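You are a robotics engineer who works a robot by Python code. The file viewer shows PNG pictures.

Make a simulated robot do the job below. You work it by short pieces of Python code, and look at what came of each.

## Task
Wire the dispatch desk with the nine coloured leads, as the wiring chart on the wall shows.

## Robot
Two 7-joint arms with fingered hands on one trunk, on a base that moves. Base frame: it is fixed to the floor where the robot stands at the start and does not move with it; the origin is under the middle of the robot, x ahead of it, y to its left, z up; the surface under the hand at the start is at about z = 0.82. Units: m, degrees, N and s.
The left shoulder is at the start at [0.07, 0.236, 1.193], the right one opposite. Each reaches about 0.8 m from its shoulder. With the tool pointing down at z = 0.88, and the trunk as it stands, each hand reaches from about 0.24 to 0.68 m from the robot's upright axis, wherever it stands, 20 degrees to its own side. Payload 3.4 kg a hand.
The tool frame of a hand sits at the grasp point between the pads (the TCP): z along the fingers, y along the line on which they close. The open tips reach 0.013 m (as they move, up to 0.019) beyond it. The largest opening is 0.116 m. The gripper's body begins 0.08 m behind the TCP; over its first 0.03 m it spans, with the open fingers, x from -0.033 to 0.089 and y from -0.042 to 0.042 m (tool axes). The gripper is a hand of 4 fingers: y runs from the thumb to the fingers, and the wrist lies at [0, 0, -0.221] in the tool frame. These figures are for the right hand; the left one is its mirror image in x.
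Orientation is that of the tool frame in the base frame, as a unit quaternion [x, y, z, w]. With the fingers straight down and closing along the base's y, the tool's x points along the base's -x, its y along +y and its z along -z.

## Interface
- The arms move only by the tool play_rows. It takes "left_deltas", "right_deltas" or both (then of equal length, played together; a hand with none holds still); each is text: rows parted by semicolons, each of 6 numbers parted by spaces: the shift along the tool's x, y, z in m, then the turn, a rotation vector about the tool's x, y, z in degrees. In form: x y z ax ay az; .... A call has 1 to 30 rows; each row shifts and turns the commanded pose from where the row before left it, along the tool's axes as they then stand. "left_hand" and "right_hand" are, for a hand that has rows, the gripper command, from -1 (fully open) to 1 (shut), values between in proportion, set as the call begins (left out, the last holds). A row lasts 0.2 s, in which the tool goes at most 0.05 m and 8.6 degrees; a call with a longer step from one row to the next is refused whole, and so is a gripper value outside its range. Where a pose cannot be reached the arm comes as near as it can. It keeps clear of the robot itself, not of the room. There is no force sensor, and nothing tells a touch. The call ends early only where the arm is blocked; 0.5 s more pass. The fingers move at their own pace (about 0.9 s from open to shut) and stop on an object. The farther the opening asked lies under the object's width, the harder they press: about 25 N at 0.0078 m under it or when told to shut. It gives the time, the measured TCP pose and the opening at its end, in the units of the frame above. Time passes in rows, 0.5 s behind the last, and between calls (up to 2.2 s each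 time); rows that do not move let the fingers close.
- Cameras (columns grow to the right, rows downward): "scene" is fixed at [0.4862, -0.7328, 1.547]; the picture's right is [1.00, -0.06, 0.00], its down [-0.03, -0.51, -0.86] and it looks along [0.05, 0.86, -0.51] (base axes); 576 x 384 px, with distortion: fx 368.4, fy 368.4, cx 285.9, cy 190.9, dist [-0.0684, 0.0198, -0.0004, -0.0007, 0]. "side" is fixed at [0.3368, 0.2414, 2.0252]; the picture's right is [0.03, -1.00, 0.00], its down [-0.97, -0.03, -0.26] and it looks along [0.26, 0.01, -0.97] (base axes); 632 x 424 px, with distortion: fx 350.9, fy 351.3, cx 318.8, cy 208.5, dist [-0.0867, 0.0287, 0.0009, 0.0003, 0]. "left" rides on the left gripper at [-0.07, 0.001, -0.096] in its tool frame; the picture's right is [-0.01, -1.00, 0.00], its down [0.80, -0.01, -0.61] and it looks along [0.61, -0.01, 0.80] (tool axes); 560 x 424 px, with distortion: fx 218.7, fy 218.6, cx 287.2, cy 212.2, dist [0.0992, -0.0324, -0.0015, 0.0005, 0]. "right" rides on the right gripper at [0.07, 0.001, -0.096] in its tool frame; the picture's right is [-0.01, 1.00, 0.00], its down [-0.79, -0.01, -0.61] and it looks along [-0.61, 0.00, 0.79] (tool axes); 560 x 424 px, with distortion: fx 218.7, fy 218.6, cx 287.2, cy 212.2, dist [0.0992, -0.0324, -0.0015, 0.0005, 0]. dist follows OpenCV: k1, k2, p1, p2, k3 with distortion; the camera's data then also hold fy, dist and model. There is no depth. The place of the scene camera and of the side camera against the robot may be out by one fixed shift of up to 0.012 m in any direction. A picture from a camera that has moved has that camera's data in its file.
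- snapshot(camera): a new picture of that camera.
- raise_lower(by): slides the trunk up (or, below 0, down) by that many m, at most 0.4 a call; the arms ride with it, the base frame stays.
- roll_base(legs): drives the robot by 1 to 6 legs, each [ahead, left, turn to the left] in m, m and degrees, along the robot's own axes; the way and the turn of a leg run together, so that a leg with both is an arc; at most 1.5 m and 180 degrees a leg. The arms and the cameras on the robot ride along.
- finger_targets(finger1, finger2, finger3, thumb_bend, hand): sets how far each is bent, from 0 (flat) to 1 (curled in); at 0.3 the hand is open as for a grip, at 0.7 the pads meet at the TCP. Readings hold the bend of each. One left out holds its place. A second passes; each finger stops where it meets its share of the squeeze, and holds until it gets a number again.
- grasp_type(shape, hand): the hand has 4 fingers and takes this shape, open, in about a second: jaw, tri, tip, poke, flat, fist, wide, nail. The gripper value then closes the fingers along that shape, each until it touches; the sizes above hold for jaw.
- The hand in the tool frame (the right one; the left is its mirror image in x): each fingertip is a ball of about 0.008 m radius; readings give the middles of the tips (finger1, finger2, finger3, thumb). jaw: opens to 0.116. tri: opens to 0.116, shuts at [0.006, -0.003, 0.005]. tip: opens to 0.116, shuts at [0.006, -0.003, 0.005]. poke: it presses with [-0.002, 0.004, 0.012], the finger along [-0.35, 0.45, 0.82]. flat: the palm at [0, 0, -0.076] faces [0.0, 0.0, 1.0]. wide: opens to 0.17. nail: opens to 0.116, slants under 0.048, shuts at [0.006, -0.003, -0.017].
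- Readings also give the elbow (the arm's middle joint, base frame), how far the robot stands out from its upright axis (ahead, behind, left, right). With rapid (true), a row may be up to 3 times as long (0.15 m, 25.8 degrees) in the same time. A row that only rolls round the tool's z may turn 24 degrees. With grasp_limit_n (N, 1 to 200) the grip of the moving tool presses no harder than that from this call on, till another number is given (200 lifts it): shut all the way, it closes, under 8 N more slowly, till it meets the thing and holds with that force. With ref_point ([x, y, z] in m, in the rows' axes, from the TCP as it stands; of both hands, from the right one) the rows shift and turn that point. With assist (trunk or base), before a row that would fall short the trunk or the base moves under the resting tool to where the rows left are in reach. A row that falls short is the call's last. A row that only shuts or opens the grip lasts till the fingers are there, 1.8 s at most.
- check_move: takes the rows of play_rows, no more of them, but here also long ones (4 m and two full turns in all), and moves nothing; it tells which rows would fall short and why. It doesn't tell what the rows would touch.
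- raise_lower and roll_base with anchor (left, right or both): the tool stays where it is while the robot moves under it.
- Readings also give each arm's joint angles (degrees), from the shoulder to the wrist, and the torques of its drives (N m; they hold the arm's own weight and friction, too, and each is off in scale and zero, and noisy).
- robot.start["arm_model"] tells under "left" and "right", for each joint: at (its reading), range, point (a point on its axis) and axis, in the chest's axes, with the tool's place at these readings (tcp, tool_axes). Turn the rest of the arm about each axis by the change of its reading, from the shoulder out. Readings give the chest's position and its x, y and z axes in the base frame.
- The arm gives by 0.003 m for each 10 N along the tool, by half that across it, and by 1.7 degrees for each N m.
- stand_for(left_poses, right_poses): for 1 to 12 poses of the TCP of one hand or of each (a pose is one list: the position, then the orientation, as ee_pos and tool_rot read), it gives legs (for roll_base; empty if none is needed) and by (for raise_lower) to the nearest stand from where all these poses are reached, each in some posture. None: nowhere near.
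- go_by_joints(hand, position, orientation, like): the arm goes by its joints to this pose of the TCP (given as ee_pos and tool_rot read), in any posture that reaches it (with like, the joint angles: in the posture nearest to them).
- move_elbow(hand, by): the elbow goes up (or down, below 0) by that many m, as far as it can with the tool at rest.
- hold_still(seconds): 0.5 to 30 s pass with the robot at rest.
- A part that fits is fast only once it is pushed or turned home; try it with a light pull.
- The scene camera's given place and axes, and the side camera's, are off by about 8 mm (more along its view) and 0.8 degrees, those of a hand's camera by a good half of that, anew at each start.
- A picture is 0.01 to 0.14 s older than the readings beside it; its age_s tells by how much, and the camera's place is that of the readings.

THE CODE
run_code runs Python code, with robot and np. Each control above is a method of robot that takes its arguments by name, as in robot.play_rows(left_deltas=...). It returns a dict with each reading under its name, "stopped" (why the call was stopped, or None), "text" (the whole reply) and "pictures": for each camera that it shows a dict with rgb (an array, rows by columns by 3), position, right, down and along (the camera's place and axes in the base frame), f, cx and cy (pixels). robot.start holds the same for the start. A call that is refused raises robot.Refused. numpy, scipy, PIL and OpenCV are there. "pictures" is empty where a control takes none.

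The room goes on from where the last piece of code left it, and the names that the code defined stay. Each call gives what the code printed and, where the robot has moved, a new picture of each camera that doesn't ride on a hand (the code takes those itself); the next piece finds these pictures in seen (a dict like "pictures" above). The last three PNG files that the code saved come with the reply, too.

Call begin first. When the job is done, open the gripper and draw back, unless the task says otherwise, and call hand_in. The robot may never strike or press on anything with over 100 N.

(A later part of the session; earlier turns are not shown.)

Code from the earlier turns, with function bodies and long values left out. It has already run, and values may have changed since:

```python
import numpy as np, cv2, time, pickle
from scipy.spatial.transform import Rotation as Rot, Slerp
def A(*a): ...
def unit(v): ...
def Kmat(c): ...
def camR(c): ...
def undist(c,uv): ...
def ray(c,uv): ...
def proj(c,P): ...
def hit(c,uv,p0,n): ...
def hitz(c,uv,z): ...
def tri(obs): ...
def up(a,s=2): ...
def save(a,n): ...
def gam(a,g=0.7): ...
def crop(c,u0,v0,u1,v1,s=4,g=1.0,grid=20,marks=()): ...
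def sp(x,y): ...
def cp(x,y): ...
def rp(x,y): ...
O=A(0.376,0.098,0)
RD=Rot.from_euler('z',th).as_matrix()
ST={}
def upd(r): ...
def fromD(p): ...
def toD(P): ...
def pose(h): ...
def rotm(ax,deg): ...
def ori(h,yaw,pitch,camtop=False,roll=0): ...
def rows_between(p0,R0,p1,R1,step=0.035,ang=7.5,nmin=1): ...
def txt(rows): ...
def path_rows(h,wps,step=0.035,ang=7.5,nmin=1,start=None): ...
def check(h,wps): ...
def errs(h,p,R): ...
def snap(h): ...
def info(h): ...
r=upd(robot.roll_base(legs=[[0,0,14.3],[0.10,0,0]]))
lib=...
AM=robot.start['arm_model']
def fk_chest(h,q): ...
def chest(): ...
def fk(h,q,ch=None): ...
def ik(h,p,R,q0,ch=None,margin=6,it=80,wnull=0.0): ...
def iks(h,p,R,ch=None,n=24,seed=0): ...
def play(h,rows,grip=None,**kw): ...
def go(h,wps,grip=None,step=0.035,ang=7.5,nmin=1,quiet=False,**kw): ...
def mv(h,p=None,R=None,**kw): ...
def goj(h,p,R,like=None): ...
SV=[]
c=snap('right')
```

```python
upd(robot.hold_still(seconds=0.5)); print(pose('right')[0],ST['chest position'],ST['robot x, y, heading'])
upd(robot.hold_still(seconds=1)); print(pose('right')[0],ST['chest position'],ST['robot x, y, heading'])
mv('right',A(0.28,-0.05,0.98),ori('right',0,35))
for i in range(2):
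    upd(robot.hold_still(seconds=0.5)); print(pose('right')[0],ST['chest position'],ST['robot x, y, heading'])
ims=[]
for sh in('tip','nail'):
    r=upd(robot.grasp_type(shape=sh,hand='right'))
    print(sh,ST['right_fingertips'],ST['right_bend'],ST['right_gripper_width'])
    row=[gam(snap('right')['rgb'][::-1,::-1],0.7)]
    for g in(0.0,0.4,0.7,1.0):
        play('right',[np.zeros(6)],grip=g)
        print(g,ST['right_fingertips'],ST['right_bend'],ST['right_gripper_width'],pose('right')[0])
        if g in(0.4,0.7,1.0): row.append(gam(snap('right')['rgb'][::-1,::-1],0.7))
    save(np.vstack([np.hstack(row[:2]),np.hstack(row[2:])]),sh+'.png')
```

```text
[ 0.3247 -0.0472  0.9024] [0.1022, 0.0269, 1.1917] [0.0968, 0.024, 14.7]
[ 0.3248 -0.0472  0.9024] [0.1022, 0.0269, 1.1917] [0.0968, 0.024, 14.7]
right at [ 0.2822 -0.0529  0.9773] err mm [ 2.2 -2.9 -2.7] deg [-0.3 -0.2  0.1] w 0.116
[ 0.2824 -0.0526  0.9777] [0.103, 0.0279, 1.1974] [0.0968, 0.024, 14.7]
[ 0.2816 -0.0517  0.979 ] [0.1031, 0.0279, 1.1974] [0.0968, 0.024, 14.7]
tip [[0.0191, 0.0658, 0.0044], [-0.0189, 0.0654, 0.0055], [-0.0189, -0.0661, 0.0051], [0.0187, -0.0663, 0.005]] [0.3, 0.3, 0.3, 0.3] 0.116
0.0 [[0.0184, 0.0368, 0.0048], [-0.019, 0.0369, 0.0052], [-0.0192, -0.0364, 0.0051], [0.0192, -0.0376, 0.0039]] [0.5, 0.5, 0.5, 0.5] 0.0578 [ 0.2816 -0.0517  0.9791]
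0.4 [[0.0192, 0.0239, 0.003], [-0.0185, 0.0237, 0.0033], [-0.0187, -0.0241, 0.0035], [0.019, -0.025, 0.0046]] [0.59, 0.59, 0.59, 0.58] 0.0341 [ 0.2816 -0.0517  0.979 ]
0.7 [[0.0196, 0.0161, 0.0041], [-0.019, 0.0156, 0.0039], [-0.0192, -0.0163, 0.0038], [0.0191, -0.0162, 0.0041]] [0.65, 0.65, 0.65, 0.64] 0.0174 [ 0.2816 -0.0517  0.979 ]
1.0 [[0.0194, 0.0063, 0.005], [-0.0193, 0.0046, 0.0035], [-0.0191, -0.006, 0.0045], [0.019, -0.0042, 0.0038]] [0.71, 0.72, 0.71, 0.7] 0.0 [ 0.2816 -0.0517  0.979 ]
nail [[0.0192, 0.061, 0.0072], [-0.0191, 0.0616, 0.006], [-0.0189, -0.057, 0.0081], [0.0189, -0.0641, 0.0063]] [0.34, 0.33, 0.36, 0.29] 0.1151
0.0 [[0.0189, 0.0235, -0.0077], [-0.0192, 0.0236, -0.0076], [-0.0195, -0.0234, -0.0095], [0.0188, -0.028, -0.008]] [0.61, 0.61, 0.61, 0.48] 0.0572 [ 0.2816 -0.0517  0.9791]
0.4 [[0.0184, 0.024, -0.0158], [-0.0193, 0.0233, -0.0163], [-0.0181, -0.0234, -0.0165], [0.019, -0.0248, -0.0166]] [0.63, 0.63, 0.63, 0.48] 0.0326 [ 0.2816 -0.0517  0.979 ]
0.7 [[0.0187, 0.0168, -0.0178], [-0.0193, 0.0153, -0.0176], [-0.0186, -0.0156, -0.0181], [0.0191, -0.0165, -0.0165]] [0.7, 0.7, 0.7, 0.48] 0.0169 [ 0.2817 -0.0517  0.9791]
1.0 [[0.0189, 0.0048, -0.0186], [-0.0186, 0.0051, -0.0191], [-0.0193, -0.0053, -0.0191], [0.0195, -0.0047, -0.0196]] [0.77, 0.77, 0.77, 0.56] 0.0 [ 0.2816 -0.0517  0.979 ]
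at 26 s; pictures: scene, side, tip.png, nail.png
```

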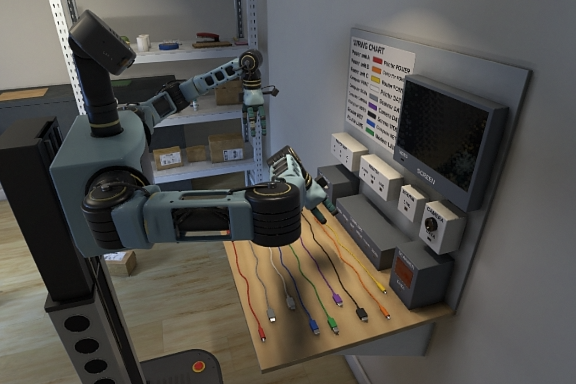

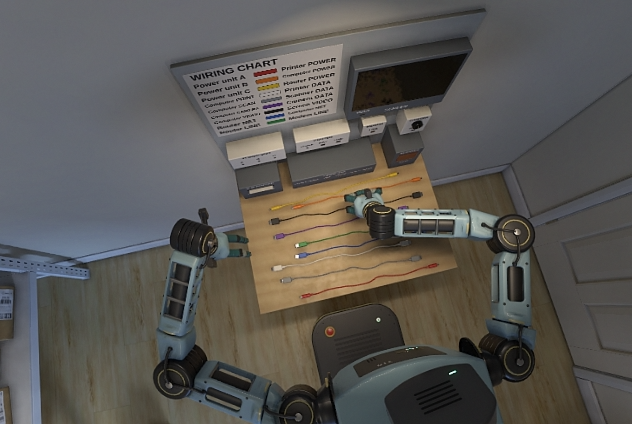

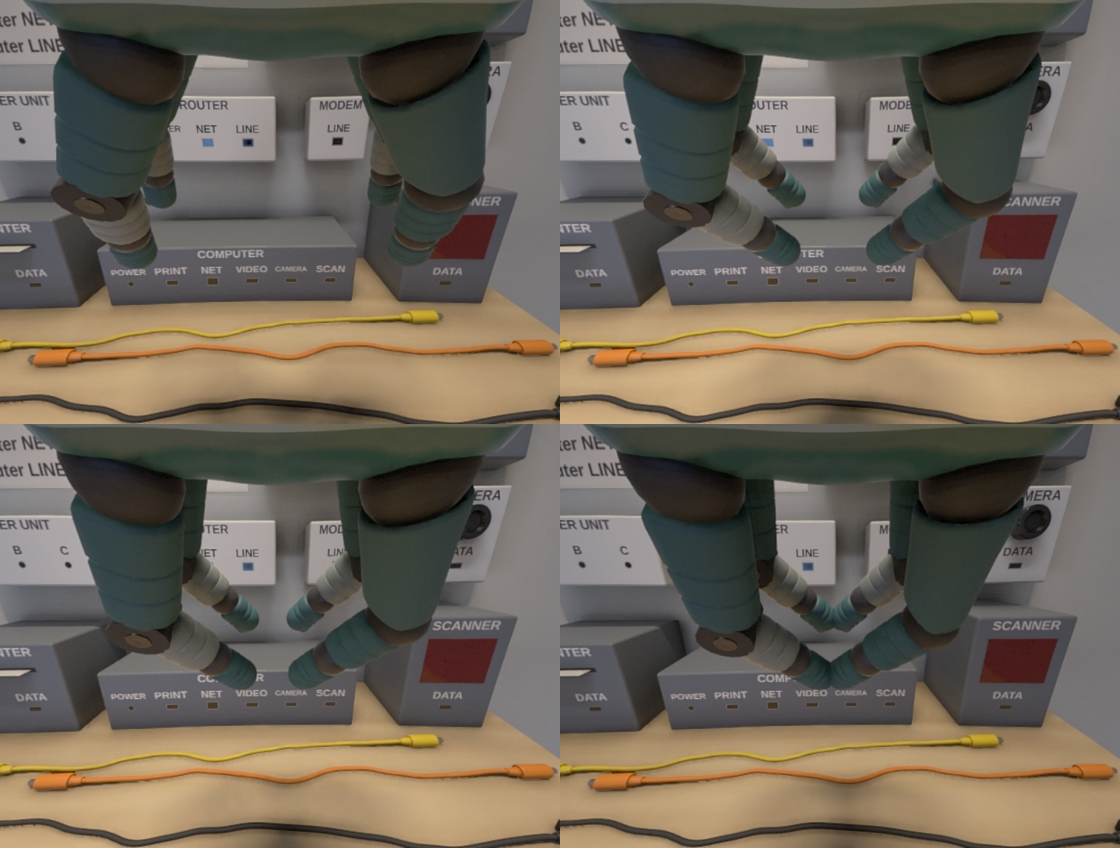

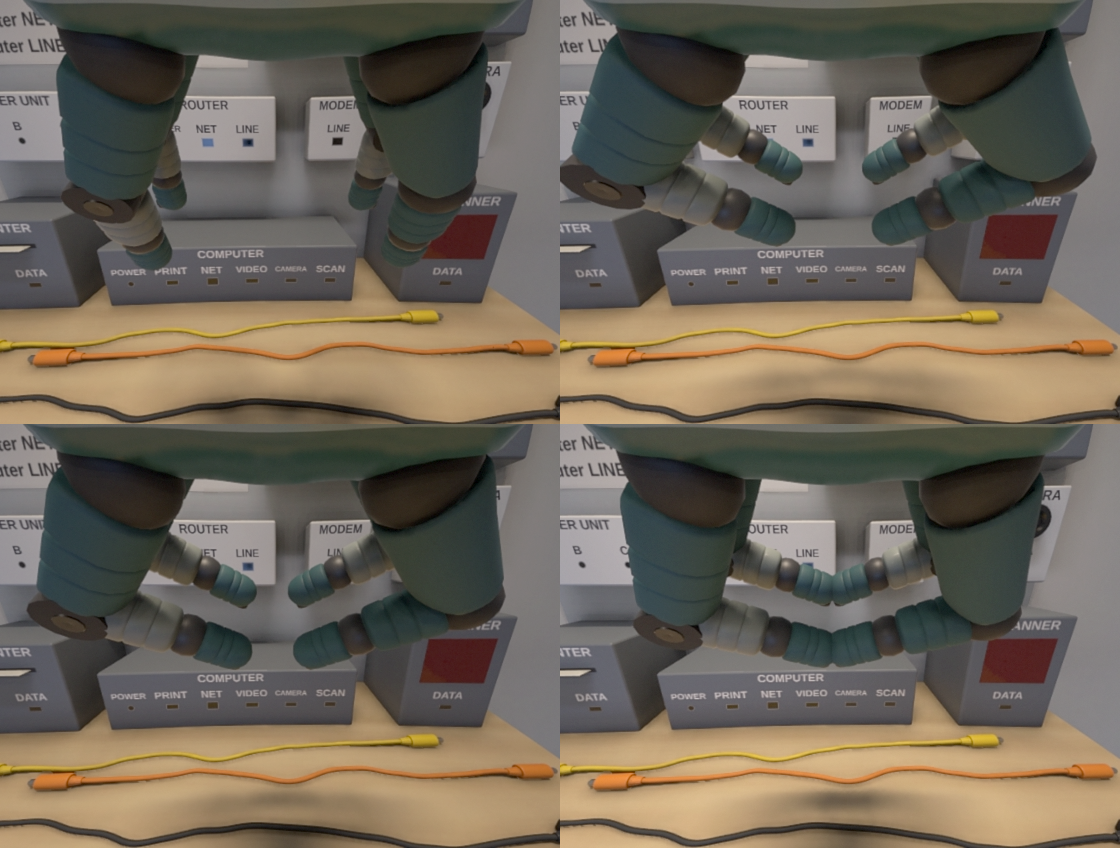

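```python
upd(robot.grasp_type(shape='jaw',hand='right'))
play('right',[np.zeros(6)]*3,grip=-1)
row=[]
for b in(0.0,0.1,0.2,0.5,0.7,0.85,1.0):
    r=upd(robot.finger_targets(finger1=b,thumb_bend=b,hand='right'))
    if b==0: print(r['text'])
    print(b,ST['right_fingertips'],ST['right_bend'],ST['right_gripper_width'])
    if b in(0.0,0.2,0.7,1.0): row.append(gam(snap('right')['rgb'][::-1,::-1],0.7))
save(np.vstack([np.hstack(row[:2]),np.hstack(row[2:])]),'a.png')
```

```text
clock: 28.8
left_ee_pos: [0.4564, 0.4981, 1.1082]
left_tool_rot: [-0.127, 0.992, -0.001, -0.001]
left_gripper_width: 0.1161
left_shape: jaw
left_bend: [0.3, 0.3, 0.3, 0.3]
left_fingertips: [[-0.0189, 0.0662, 0.0044], [0.0193, 0.0658, 0.0047], [0.0198, -0.0655, 0.0053], [-0.0183, -0.0666, 0.0055]]
left_joint angles: [86.1, 65.4, -61.5, 94.7, -89.6, 115.0, -60.9]
left_joint torques: [14.08, -0.21, 4.29, 0.2, 0.06, -0.1, -0.09]
left_elbow: [0.1813, 0.5368, 1.2049]
right_ee_pos: [0.6616, 0.118, 0.979]
right_tool_rot: [-0.119, 0.946, 0.039, 0.299]
right_gripper_width: 0.1673
right_shape: fingers
right_bend: [0.02, 0.3, 0.3, 0.0]
right_fingertips: [[0.0192, 0.0901, -0.0093], [-0.0189, 0.0664, 0.0036], [-0.0184, -0.0665, 0.0052], [0.0189, -0.0921, -0.0115]]
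right_joint angles: [94.1, 26.6, -101.0, 101.0, -123.6, 72.7, 172.7]
right_joint torques: [11.83, -0.59, 5.84, -0.95, -0.48, 0.08, -0.05]
right_elbow: [0.4979, -0.2154, 1.2096]
trunk travel left (down, up): [-0.705, 0.235]
robot x, y, heading: [0.0968, 0.024, 14.7]
stands out: [0.598, 0.263, 0.544, 0.396]
chest position: [0.1031, 0.0279, 1.1974]
chest axes: [[0.9679, 0.2514, -0.0029], [-0.2514, 0.9679, -0.001], [0.0026, 0.0017, 1.0]]
0.0 [[0.0192, 0.0901, -0.0093], [-0.0189, 0.0664, 0.0036], [-0.0184, -0.0665, 0.0052], [0.0189, -0.0921, -0.0115]] [0.02, 0.3, 0.3, 0.0] 0.1673
0.1 [[0.0187, 0.0837, -0.0048], [-0.0189, 0.0664, 0.0036], [-0.0184, -0.0665, 0.0052], [0.0198, -0.0841, -0.0051]] [0.09, 0.3, 0.3, 0.11] 0.1534
0.2 [[0.0196, 0.0763, -0.0001], [-0.0189, 0.0664, 0.0036], [-0.0184, -0.0665, 0.0052], [0.0187, -0.0752, -0.0002]] [0.19, 0.3, 0.3, 0.22] 0.1359
0.5 [[0.0193, 0.0498, 0.0071], [-0.0189, 0.0664, 0.0036], [-0.0184, -0.0665, 0.0052], [0.0198, -0.0371, 0.0044]] [0.41, 0.3, 0.3, 0.5] 0.0721
0.7 [[0.0193, 0.0119, 0.0051], [-0.0189, 0.0664, 0.0036], [-0.0184, -0.0665, 0.0052], [0.0191, -0.0084, 0.0049]] [0.67, 0.3, 0.3, 0.7] 0.0058
0.85 [[0.0189, 0.0083, 0.0041], [-0.0189, 0.0664, 0.0036], [-0.0184, -0.0665, 0.0052], [0.0187, -0.0003, 0.0006]] [0.69, 0.3, 0.3, 0.77] 0.0
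1.0 [[0.0188, 0.0195, 0.0064], [-0.0189, 0.0664, 0.0036], [-0.0184, -0.0665, 0.0052], [0.0189, 0.0151, -0.0125]] [0.62, 0.3, 0.3, 0.92] 0.0035
at 35 s; pictures: scene, side, a.png
```

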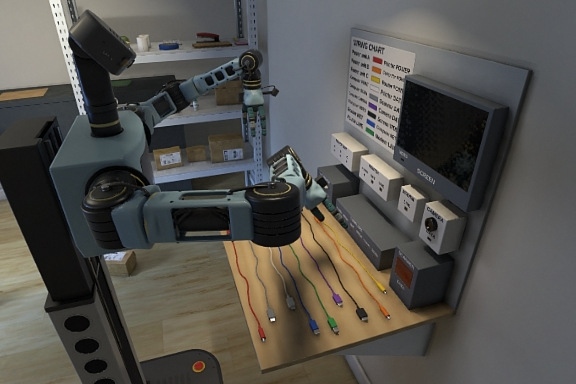

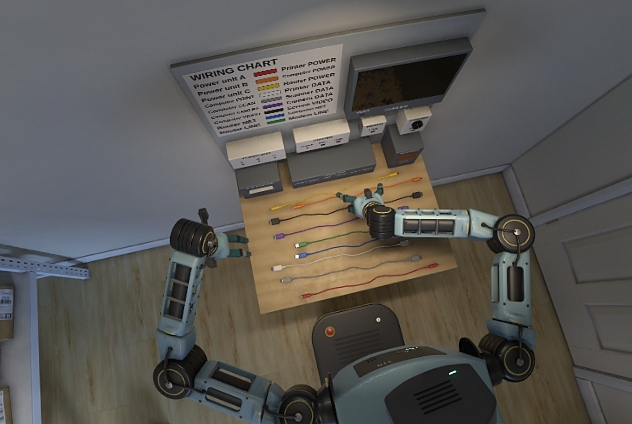

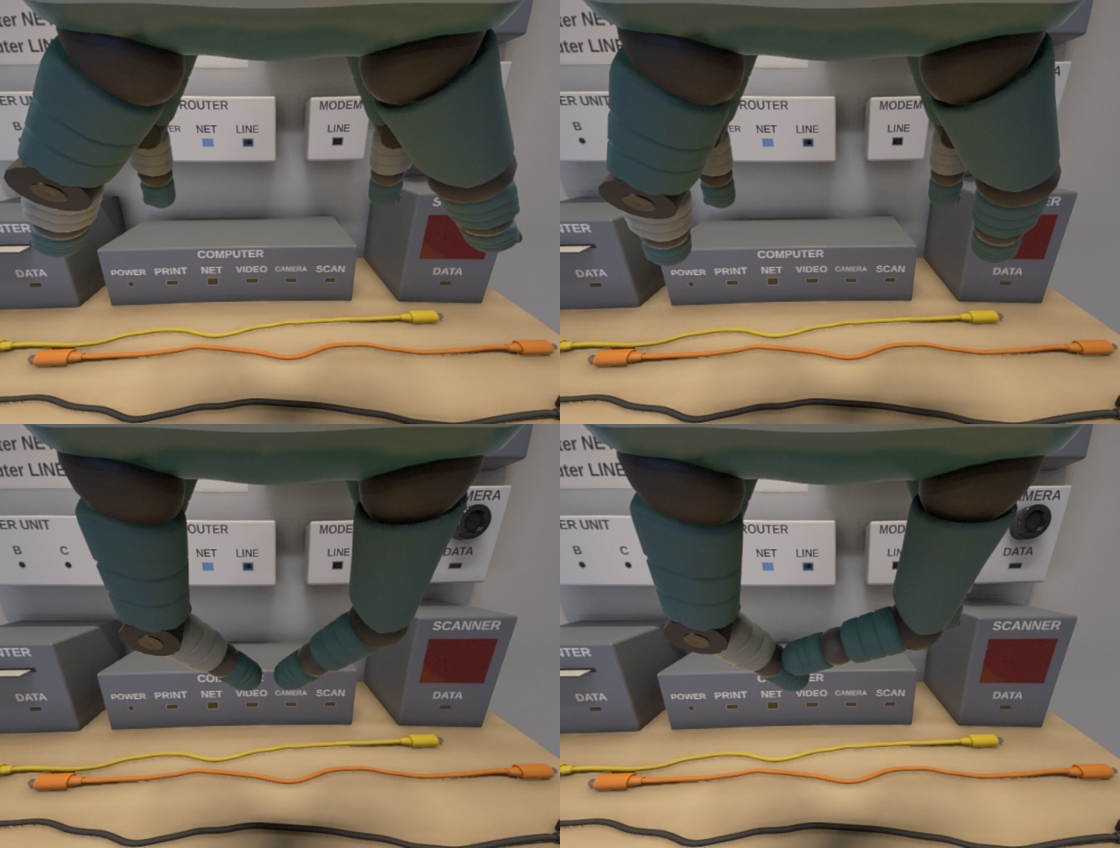

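```python
upd(robot.finger_targets(finger1=0.3,thumb_bend=0.3,hand='right'))
play('right',[np.zeros(6)]*2,grip=-1)
mv('right',A(0.22,-0.2,1.0),ori('right',0,30))
p,R=pose('right')
play('right',[A(0,0,0,0,0,-18)]*10)
info('right')
mv('right',A(0.28,-0.22,0.87),ori('right',0,35,True))
upd(robot.hold_still(seconds=0.5)); info('right')
c=snap('right'); SV.append(c); save(up(gam(c['rgb'],0.85),2),'a.png')
mv('right',A(0.19,-0.22,0.86),ori('right',0,30,True))
upd(robot.hold_still(seconds=0.5)); info('right')
c=snap('right'); SV.append(c); save(up(gam(c['rgb'],0.85),2),'b.png')
mv('right',A(0.09,-0.22,0.85),ori('right',0,20,True))
upd(robot.hold_still(seconds=0.5)); info('right')
c=snap('right'); SV.append(c); save(up(gam(c['rgb'],0.85),2),'c.png')
```

```text
right at [ 0.2188 -0.201   0.9991] err mm [-1.2 -1.  -0.9] deg [-0.  -0.1 -0.1] w 0.1154
right p [ 0.2221 -0.2003  0.9982] z [ 0.4988 -0.0007 -0.8667] x [0.8667 0.0001 0.4988] w 0.1154 q [114.4, 56.7, -118.0, 123.4, -112.2, 65.2, -17.5] elb [-0.0541 -0.4529  1.2582]
right at [ 0.2782 -0.2195  0.8679] err mm [-1.8  0.5 -2.1] deg [ 0.2  0.  -0.2] w 0.1154
right p [ 0.2783 -0.2194  0.8678] z [ 0.5733 -0.0002 -0.8193] x [ 0.8193 -0.0031  0.5733] w 0.1154 q [95.1, 48.9, -123.3, 106.0, -135.9, 48.0, -7.8] elb [-0.0171 -0.4279  1.2025]
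right at [ 0.1923 -0.2205  0.8603] err mm [ 2.3 -0.5  0.3] deg [-0.3  0.   0. ] w 0.1154
right p [ 0.1921 -0.2205  0.8604] z [ 0.4999 -0.0042 -0.866 ] x [0.8661 0.0031 0.4999] w 0.1154 q [95.9, 58.2, -124.8, 123.0, -138.5, 56.3, -5.2] elb [-0.0481 -0.4555  1.194 ]
right at [ 0.0874 -0.221   0.8523] err mm [-2.6 -1.   2.3] deg [0.5 0.1 0. ] w 0.1154
right p [ 0.0873 -0.2212  0.8525] z [ 0.3407  0.0085 -0.9401] x [ 0.9402 -0.0023  0.3407] w 0.1154 q [94.6, 67.7, -126.9, 137.6, -135.7, 63.0, -6.3] elb [-0.0888 -0.4803  1.187 ]
at 47 s; pictures: scene, side, a.png, b.png, c.png
```

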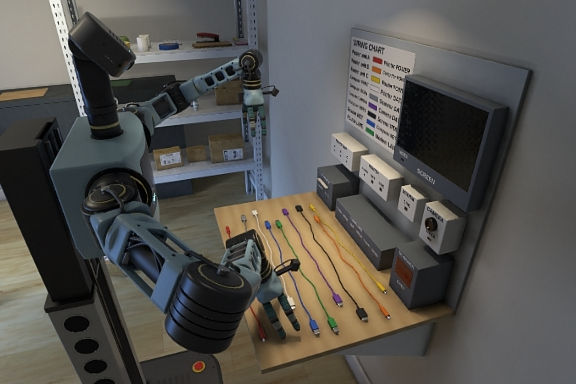

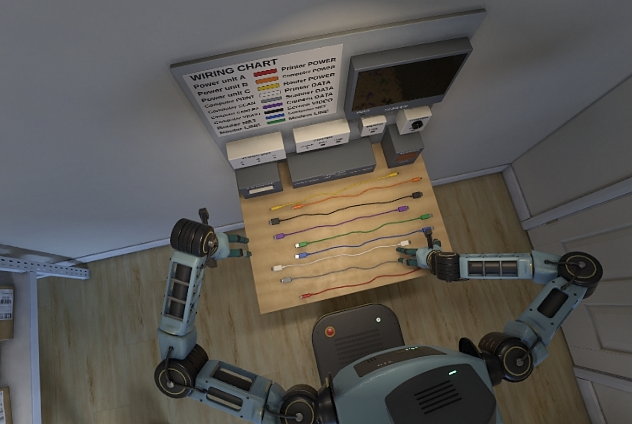

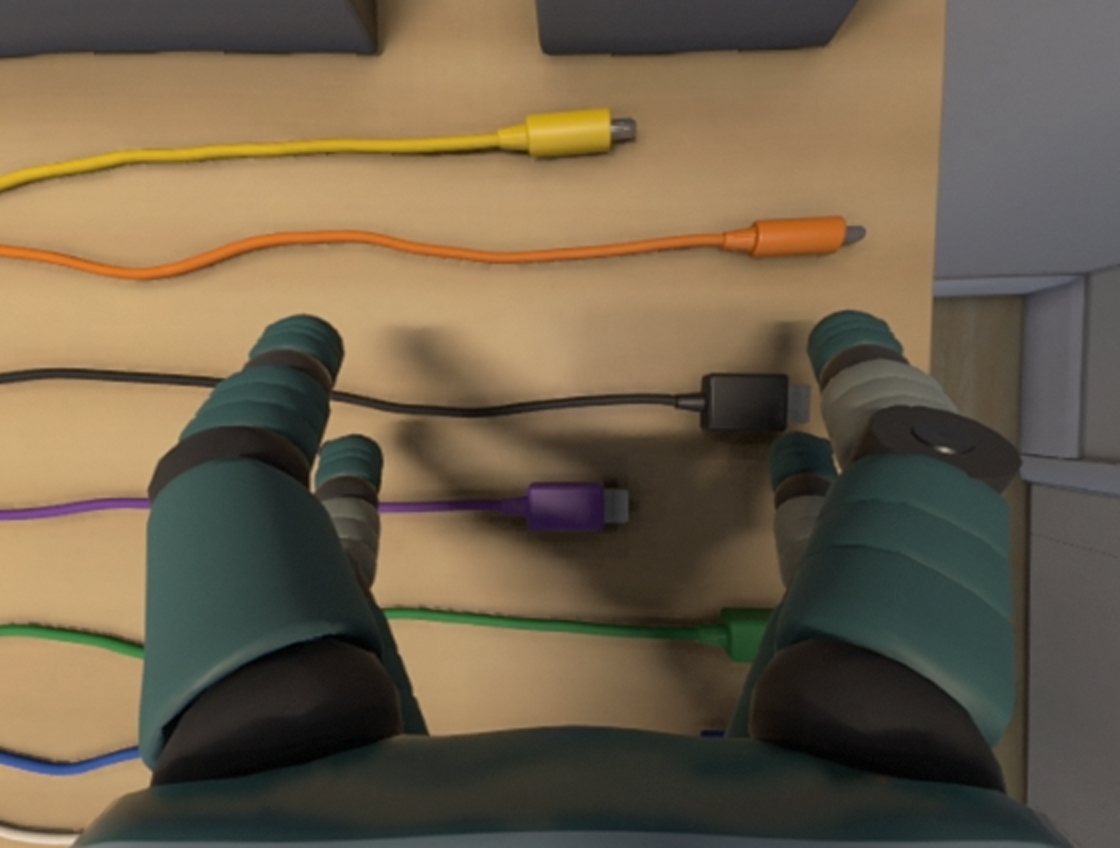

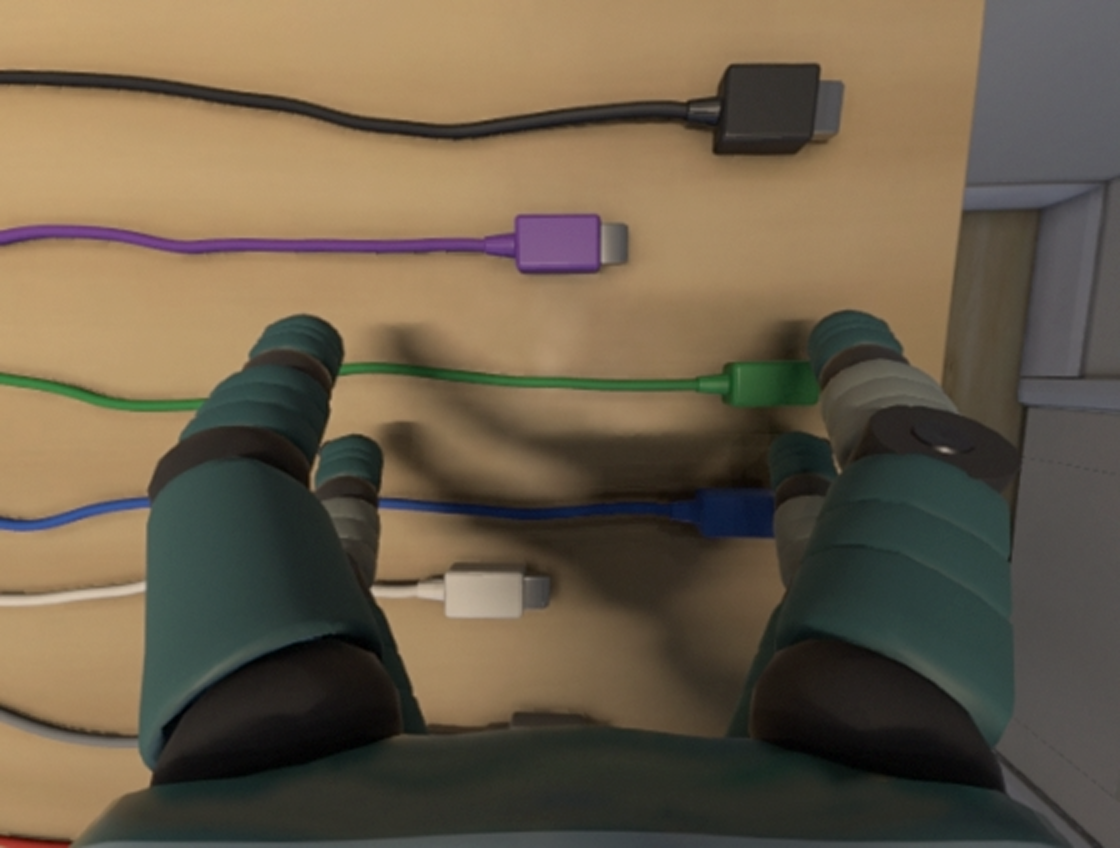

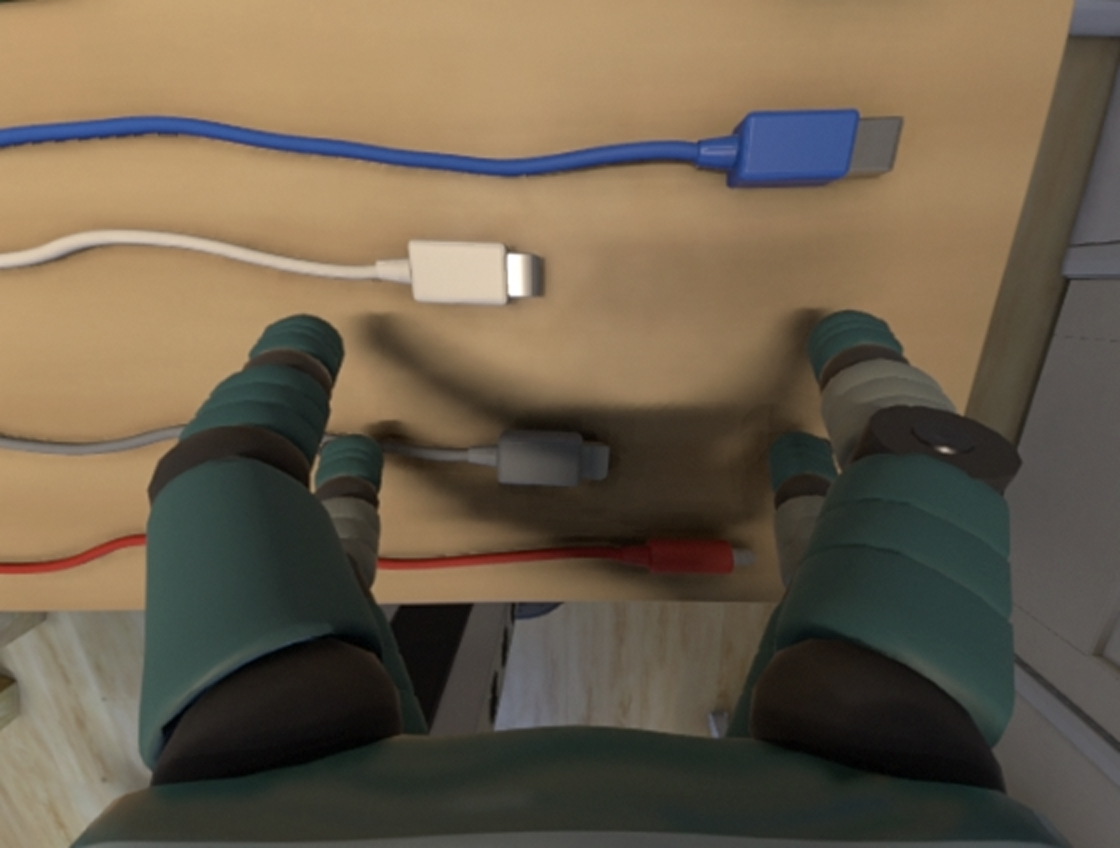

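```python
def hold(t=0.5): return upd(robot.hold_still(seconds=t))
mv('right',A(0.2,-0.25,1.0),ori('right',0,45,True))
mv('left',A(0.24,0.26,1.0),ori('left',0,35,True))
mv('left',A(0.28,0.22,0.87),ori('left',0,35,True)); hold(); info('left')
c=snap('left'); SV.append(c); save(up(gam(c['rgb'],0.85),2),'a.png')
mv('left',A(0.19,0.22,0.86),ori('left',0,30,True)); hold()
c=snap('left'); SV.append(c)
mv('left',A(0.09,0.22,0.86),ori('left',0,20,True)); hold()
c=snap('left'); SV.append(c); save(up(gam(c['rgb'],0.85),2),'b.png')
mv('left',A(0.32,0.2,0.92),ori('left',0,75,True)); hold(); info('left')
c=snap('left'); SV.append(c); save(up(gam(c['rgb'],0.85),2),'c.png')
```

```text
right at [ 0.2001 -0.2496  0.9967] err mm [ 0.1  0.4 -3.3] deg [-0.3 -0.1  0. ] w 0.1154
left at [0.2375 0.2622 1.0012] err mm [-2.5  2.2  1.2] deg [-0.1 -0.2 -0.1] w 0.1161
left at [0.281  0.2152 0.8676] err mm [ 1.  -4.8 -2.4] deg [0.4 0.2 0.1] w 0.1161
left p [0.2812 0.2148 0.8676] z [ 0.5717  0.0031 -0.8204] x [-0.8204  0.0065 -0.5717] w 0.1161 q [57.3, 52.2, -76.8, 105.3, -143.1, 63.1, -28.8] elb [-0.0564  0.436   1.1014]
left at [0.1893 0.2215 0.861 ] err mm [-0.7  1.5  1. ] deg [-0.3  0.   0.4] w 0.1161
left at [0.087  0.2194 0.8597] err mm [-3.  -0.6 -0.3] deg [ 0.  -0.2 -0.2] w 0.1161
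left at [0.1934 0.2134 0.8862] err mm [-126.6   13.4  -33.8] deg [ 0.1 30.4  0.1] w 0.1161
left p [0.1934 0.2132 0.8862] z [ 0.7017  0.0028 -0.7124] x [-0.7124  0.0011 -0.7017] w 0.1161 q [64.6, 65.6, -96.5, 129.9, -164.4, 64.4, -4.2] elb [-0.0951  0.4712  1.136 ]
at 60 s; pictures: scene, side, a.png, b.png, c.png
```

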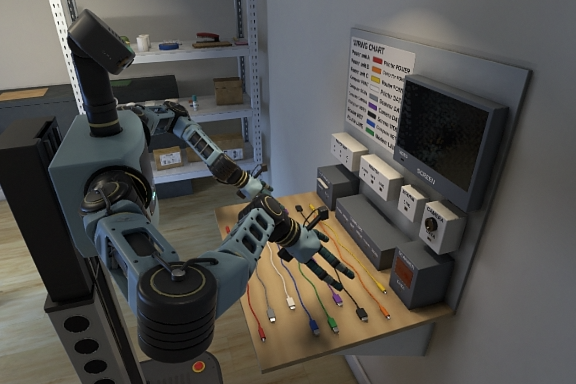

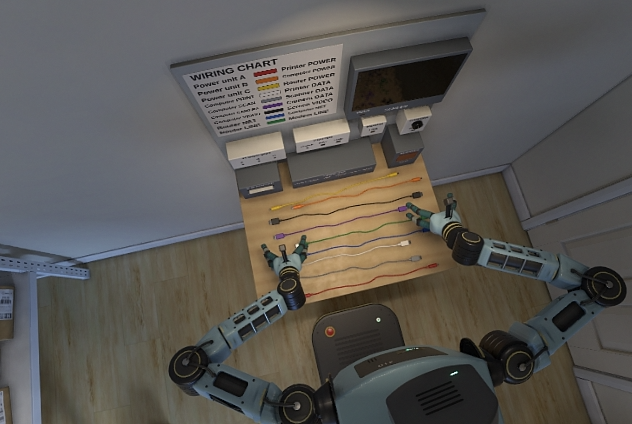

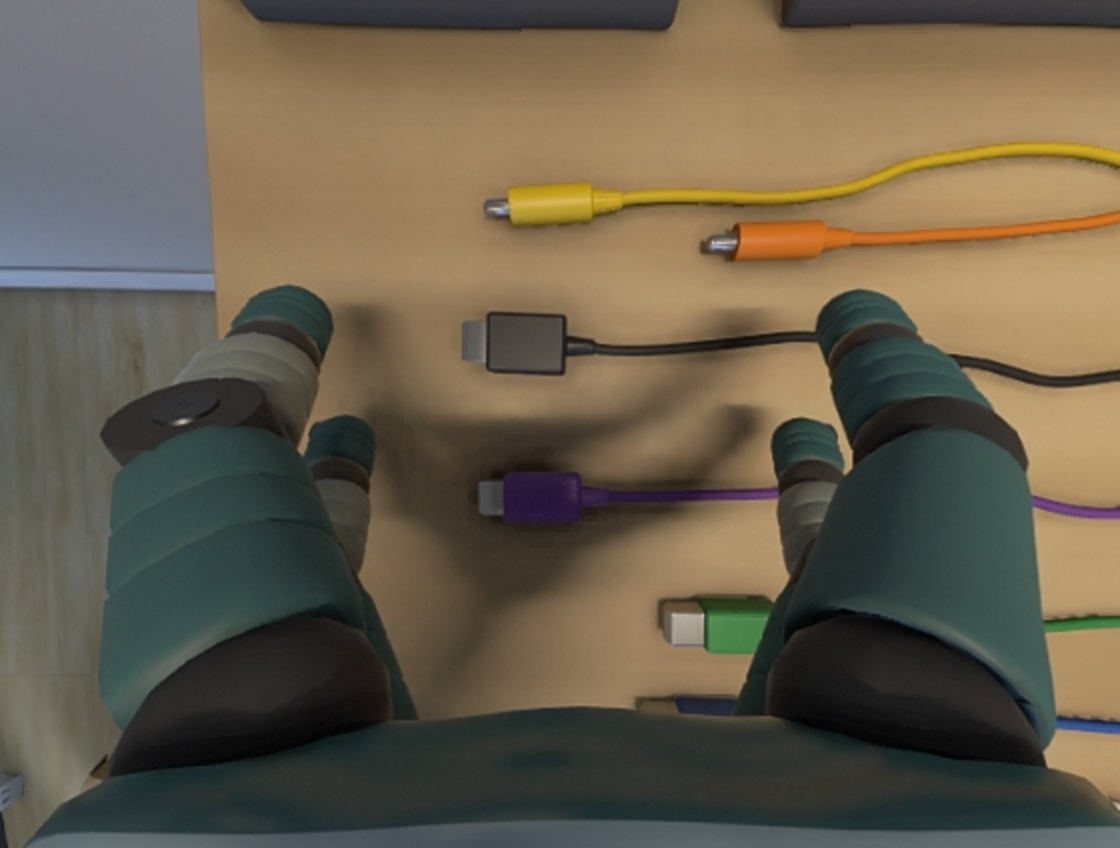

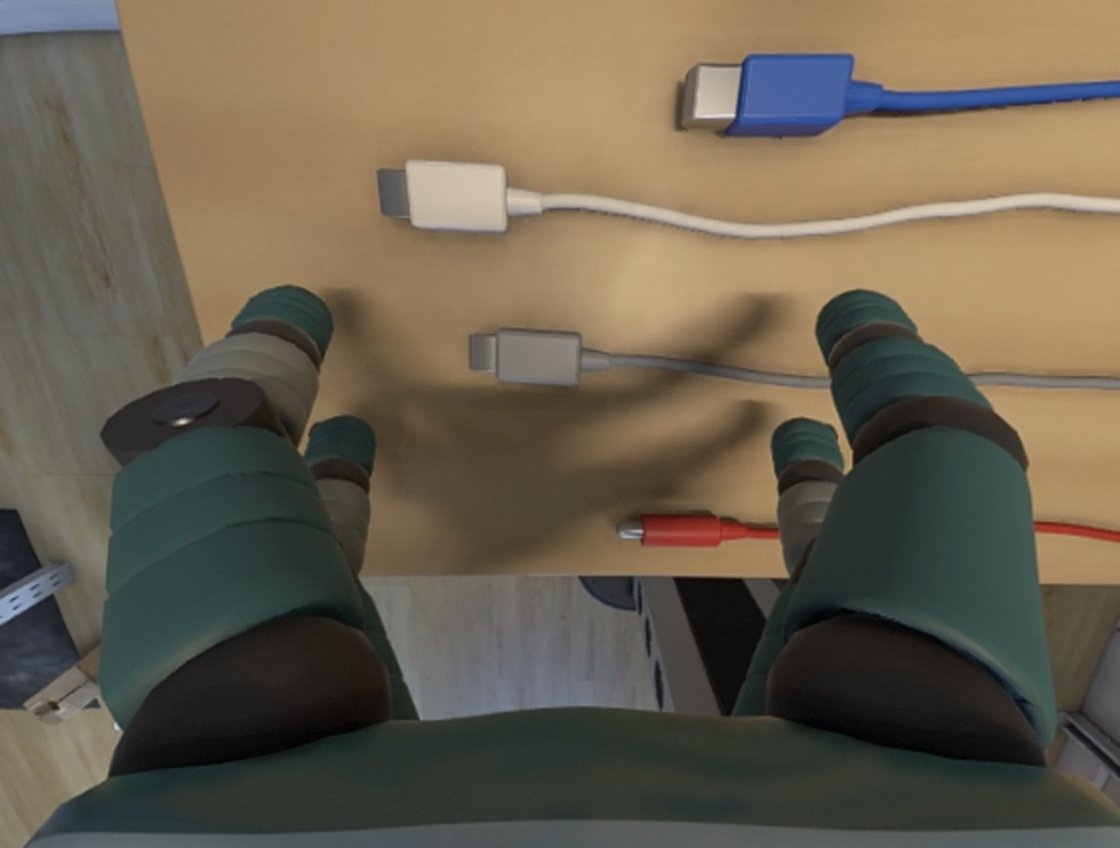

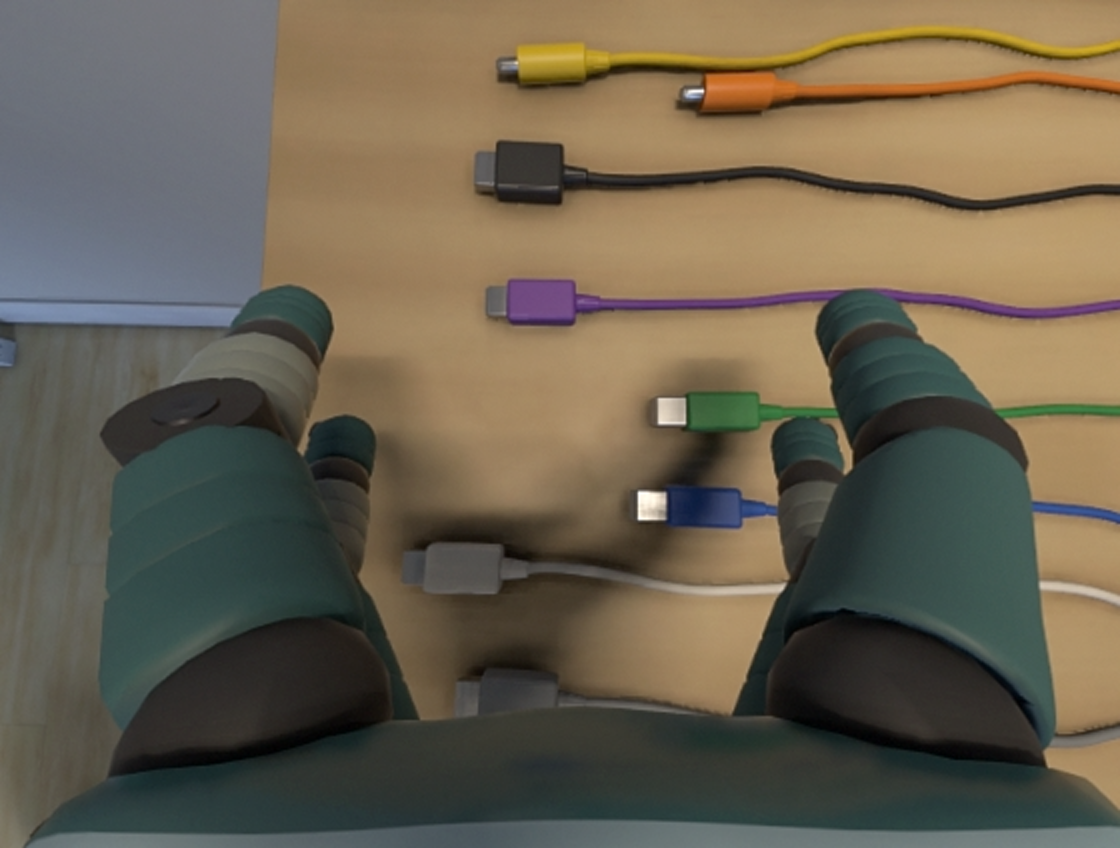

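```python
lib=r'''
class Short(Exception): pass
LAST={}
def go(h,wps,grip=None,step=0.035,ang=7.5,nmin=1,quiet=True,tol=0.009,**kw):
    rows,(p,R)=path_rows(h,wps,step,ang,nmin)
    r=play(h,rows,grip,**kw); LAST['r']=r
    e,a=errs(h,p,R)
    bad=np.linalg.norm(e)>tol or np.linalg.norm(a)>3 or r.get('stopped')
    if not quiet or bad: print(h,'at',pose(h)[0],'err mm',(e*1000).round(1),'deg',a.round(1),'q',ST[h+'_joint angles'])
    if bad: raise Short(' | '.join(l for l in r['text'].split('\n') if not l.startswith(('left_','right_','chest','clock','trunk t','robot x','stands'))))
    return r
def hold(t=0.5): return upd(robot.hold_still(seconds=t))
'''
open('lib3.py','w').write(lib); exec(lib)
mv('left',A(0.2,0.25,1.0),ori('left',0,30,True))
ch=(A(-0.17,0,1.27),np.eye(3))
def best(h,p,R,ch,flip=True):
    s=[x for x in iks(h,p,R,ch,n=30) if (x[1][5]<0)==flip]
    return s[0] if s else None
for name,p,yaw in [('pick front',(0.06,-0.23,0.815),-90),('pick mid',(0.2,-0.25,0.815),-90),('pick back',(0.36,-0.21,0.815),-90),('low',(0.366,-0.26,0.845),0),('low mid',(0.366,0.03,0.845),0),('up',(0.41,-0.27,1.0),0),('up mid',(0.42,0.03,1.0),0),('screen',(0.43,-0.09,1.13),0)]:
    b=best('right',A(p),ori('right',yaw,15),ch)
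    print(name, None if b is None else (round(b[0]),b[1].round(),b[2]))
```

```text
pick front (14, array([ 42.,  57., -99., 130.,  35., -88.,  84.]), array([ 0.0099, -0.4522,  1.14  ]))
pick mid (25, array([ 35.,  49., -71., 107.,  42., -90.,  57.]), array([ 0.0204, -0.4251,  1.1109]))
pick back (37, array([ 63.,  22., -91.,  60.,  62., -78.,  44.]), array([ 0.1319, -0.3146,  1.1502]))
low (41, array([ 34.,  40., -48.,  85.,  43., -74., -57.]), array([ 0.0389, -0.3972,  1.0967]))
low mid (21, array([  73.,   -2., -108.,   57.,   69.,  -60.,  -21.]), array([ 0.1546, -0.2028,  1.1819]))
up (25, array([ 55.,  42., -49.,  86.,  55., -90., -59.]), array([ 0.0849, -0.4059,  1.1606]))
up mid (22, array([ 85.,  -1., -93.,  54.,  75., -76., -32.]), array([ 0.168 , -0.203 ,  1.2432]))
screen (36, array([ 107.,   19., -103.,   71.,   96.,  -79.,  -39.]), array([ 0.1539, -0.3027,  1.3417]))
at 61 s; pictures: scene, side
```

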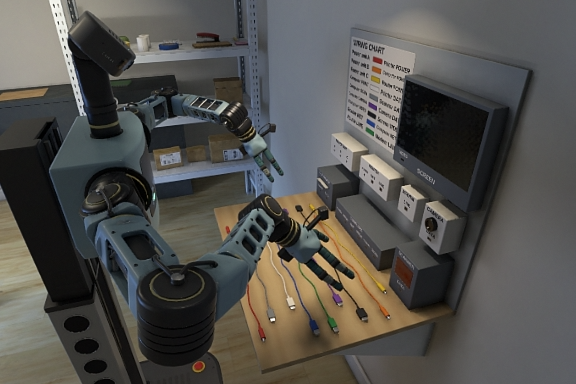

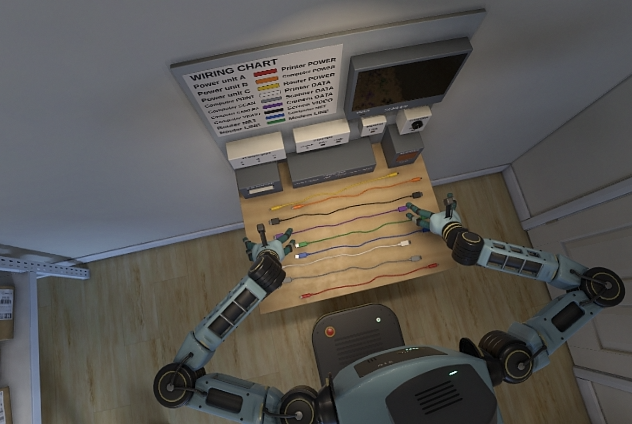

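```python
upd(robot.raise_lower(by=0.075))
for h,s in(('right',-1),('left',1)):
    p=A(0.16,0.26*s,1.05); R=ori(h,0,15)
    q,e=ik(h,p,R,[60,55,-70,115,55,-95,-55]); print(q.round(),e)
    goj(h,p,R,q)
info('left');info('right'); print(chest()[0])
```

```text
[ 59.  68. -56. 125.  71. -91. -38.] 1.917546126706404e-06
right goj err [-1.2 -0.2 -1.2] [-0.   0.2 -0. ] [55.4, 67.8, -53.3, 125.5, 70.3, -91.3, -38.2]
[ 58.  68. -57. 124.  71. -90. -39.] 2.5179961912664047e-06
left goj err [-0.5  0.6 -1. ] [-0.  -0.2 -0.2] [58.6, 68.8, -56.4, 125.2, 71.5, -89.9, -38.7]
left p [0.1595 0.2606 1.049 ] z [ 0.2615 -0.0014 -0.9652] x [ 0.9652 -0.0024  0.2615] w 0.1162 q [58.6, 68.8, -56.4, 125.2, 71.5, -89.9, -38.7] elb [-0.1057  0.481   1.2175]
right p [ 0.1592 -0.2604  1.0489] z [ 0.2558 -0.0007 -0.9667] x [-0.9667  0.0025 -0.2558] w 0.1155 q [57.4, 68.2, -54.9, 125.4, 71.0, -91.0, -38.0] elb [-0.0991 -0.4811  1.2142]
[-0.2828 -0.0012  1.2677]
at 70 s; pictures: scene, side
```

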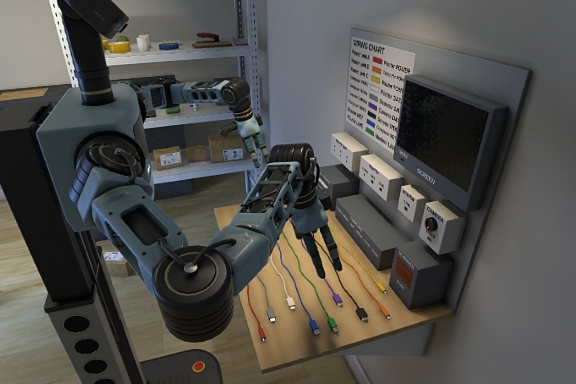

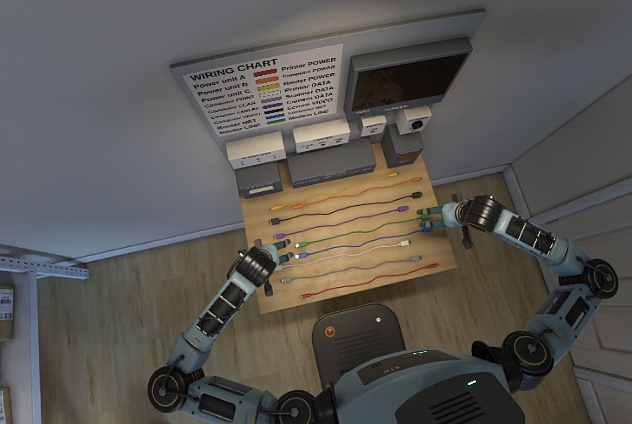

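```python
upd(robot.roll_base(legs=[[0.11,0,0]])); print(chest()[0], ST['robot x, y, heading'])
CAL=[]
def calshot(h,p,yaw,pitch,roll=0):
    mv(h,A(p),ori(h,yaw,pitch,roll=roll)); hold()
    c=snap(h); c['q']=ST[h+'_joint angles']; c['chest']=chest(); CAL.append(c); return c
def sheet(cs,n=2,g=0.8):
    ims=[gam(c['rgb'][::-1,::-1],g) for c in cs]
    while len(ims)%n: ims.append(ims[0]*0)
    return np.vstack([np.hstack(ims[i:i+n]) for i in range(0,len(ims),n)])
PL=[((0.33,-0.24,1.0),0,15,0),((0.39,-0.26,1.0),0,25,0),((0.33,-0.2,0.97),30,35,0),((0.33,-0.22,0.87),0,15,0),((0.33,-0.12,0.87),-30,25,0),((0.34,-0.08,0.86),0,15,0),
    ((0.30,-0.1,0.90),35,30,0),((0.33,0.02,0.87),0,20,0),((0.33,0.0,0.97),0,25,15),((0.40,0.0,1.0),0,20,0),((0.40,-0.12,1.0),0,20,0),((0.38,-0.1,1.12),0,25,0),((0.30,-0.08,1.08),-25,35,-10)]
for a in PL: calshot('right',*a)
mv('right',A(0.22,-0.28,1.05),ori('right',0,15))
save(sheet(CAL[:6],2),'a.png'); save(sheet(CAL[6:12],2),'b.png')
```

```text
[-0.1728 -0.0006  1.2675] [0.2031, 0.056, 14.6]
at 102 s; pictures: scene, side, a.png, b.png
```

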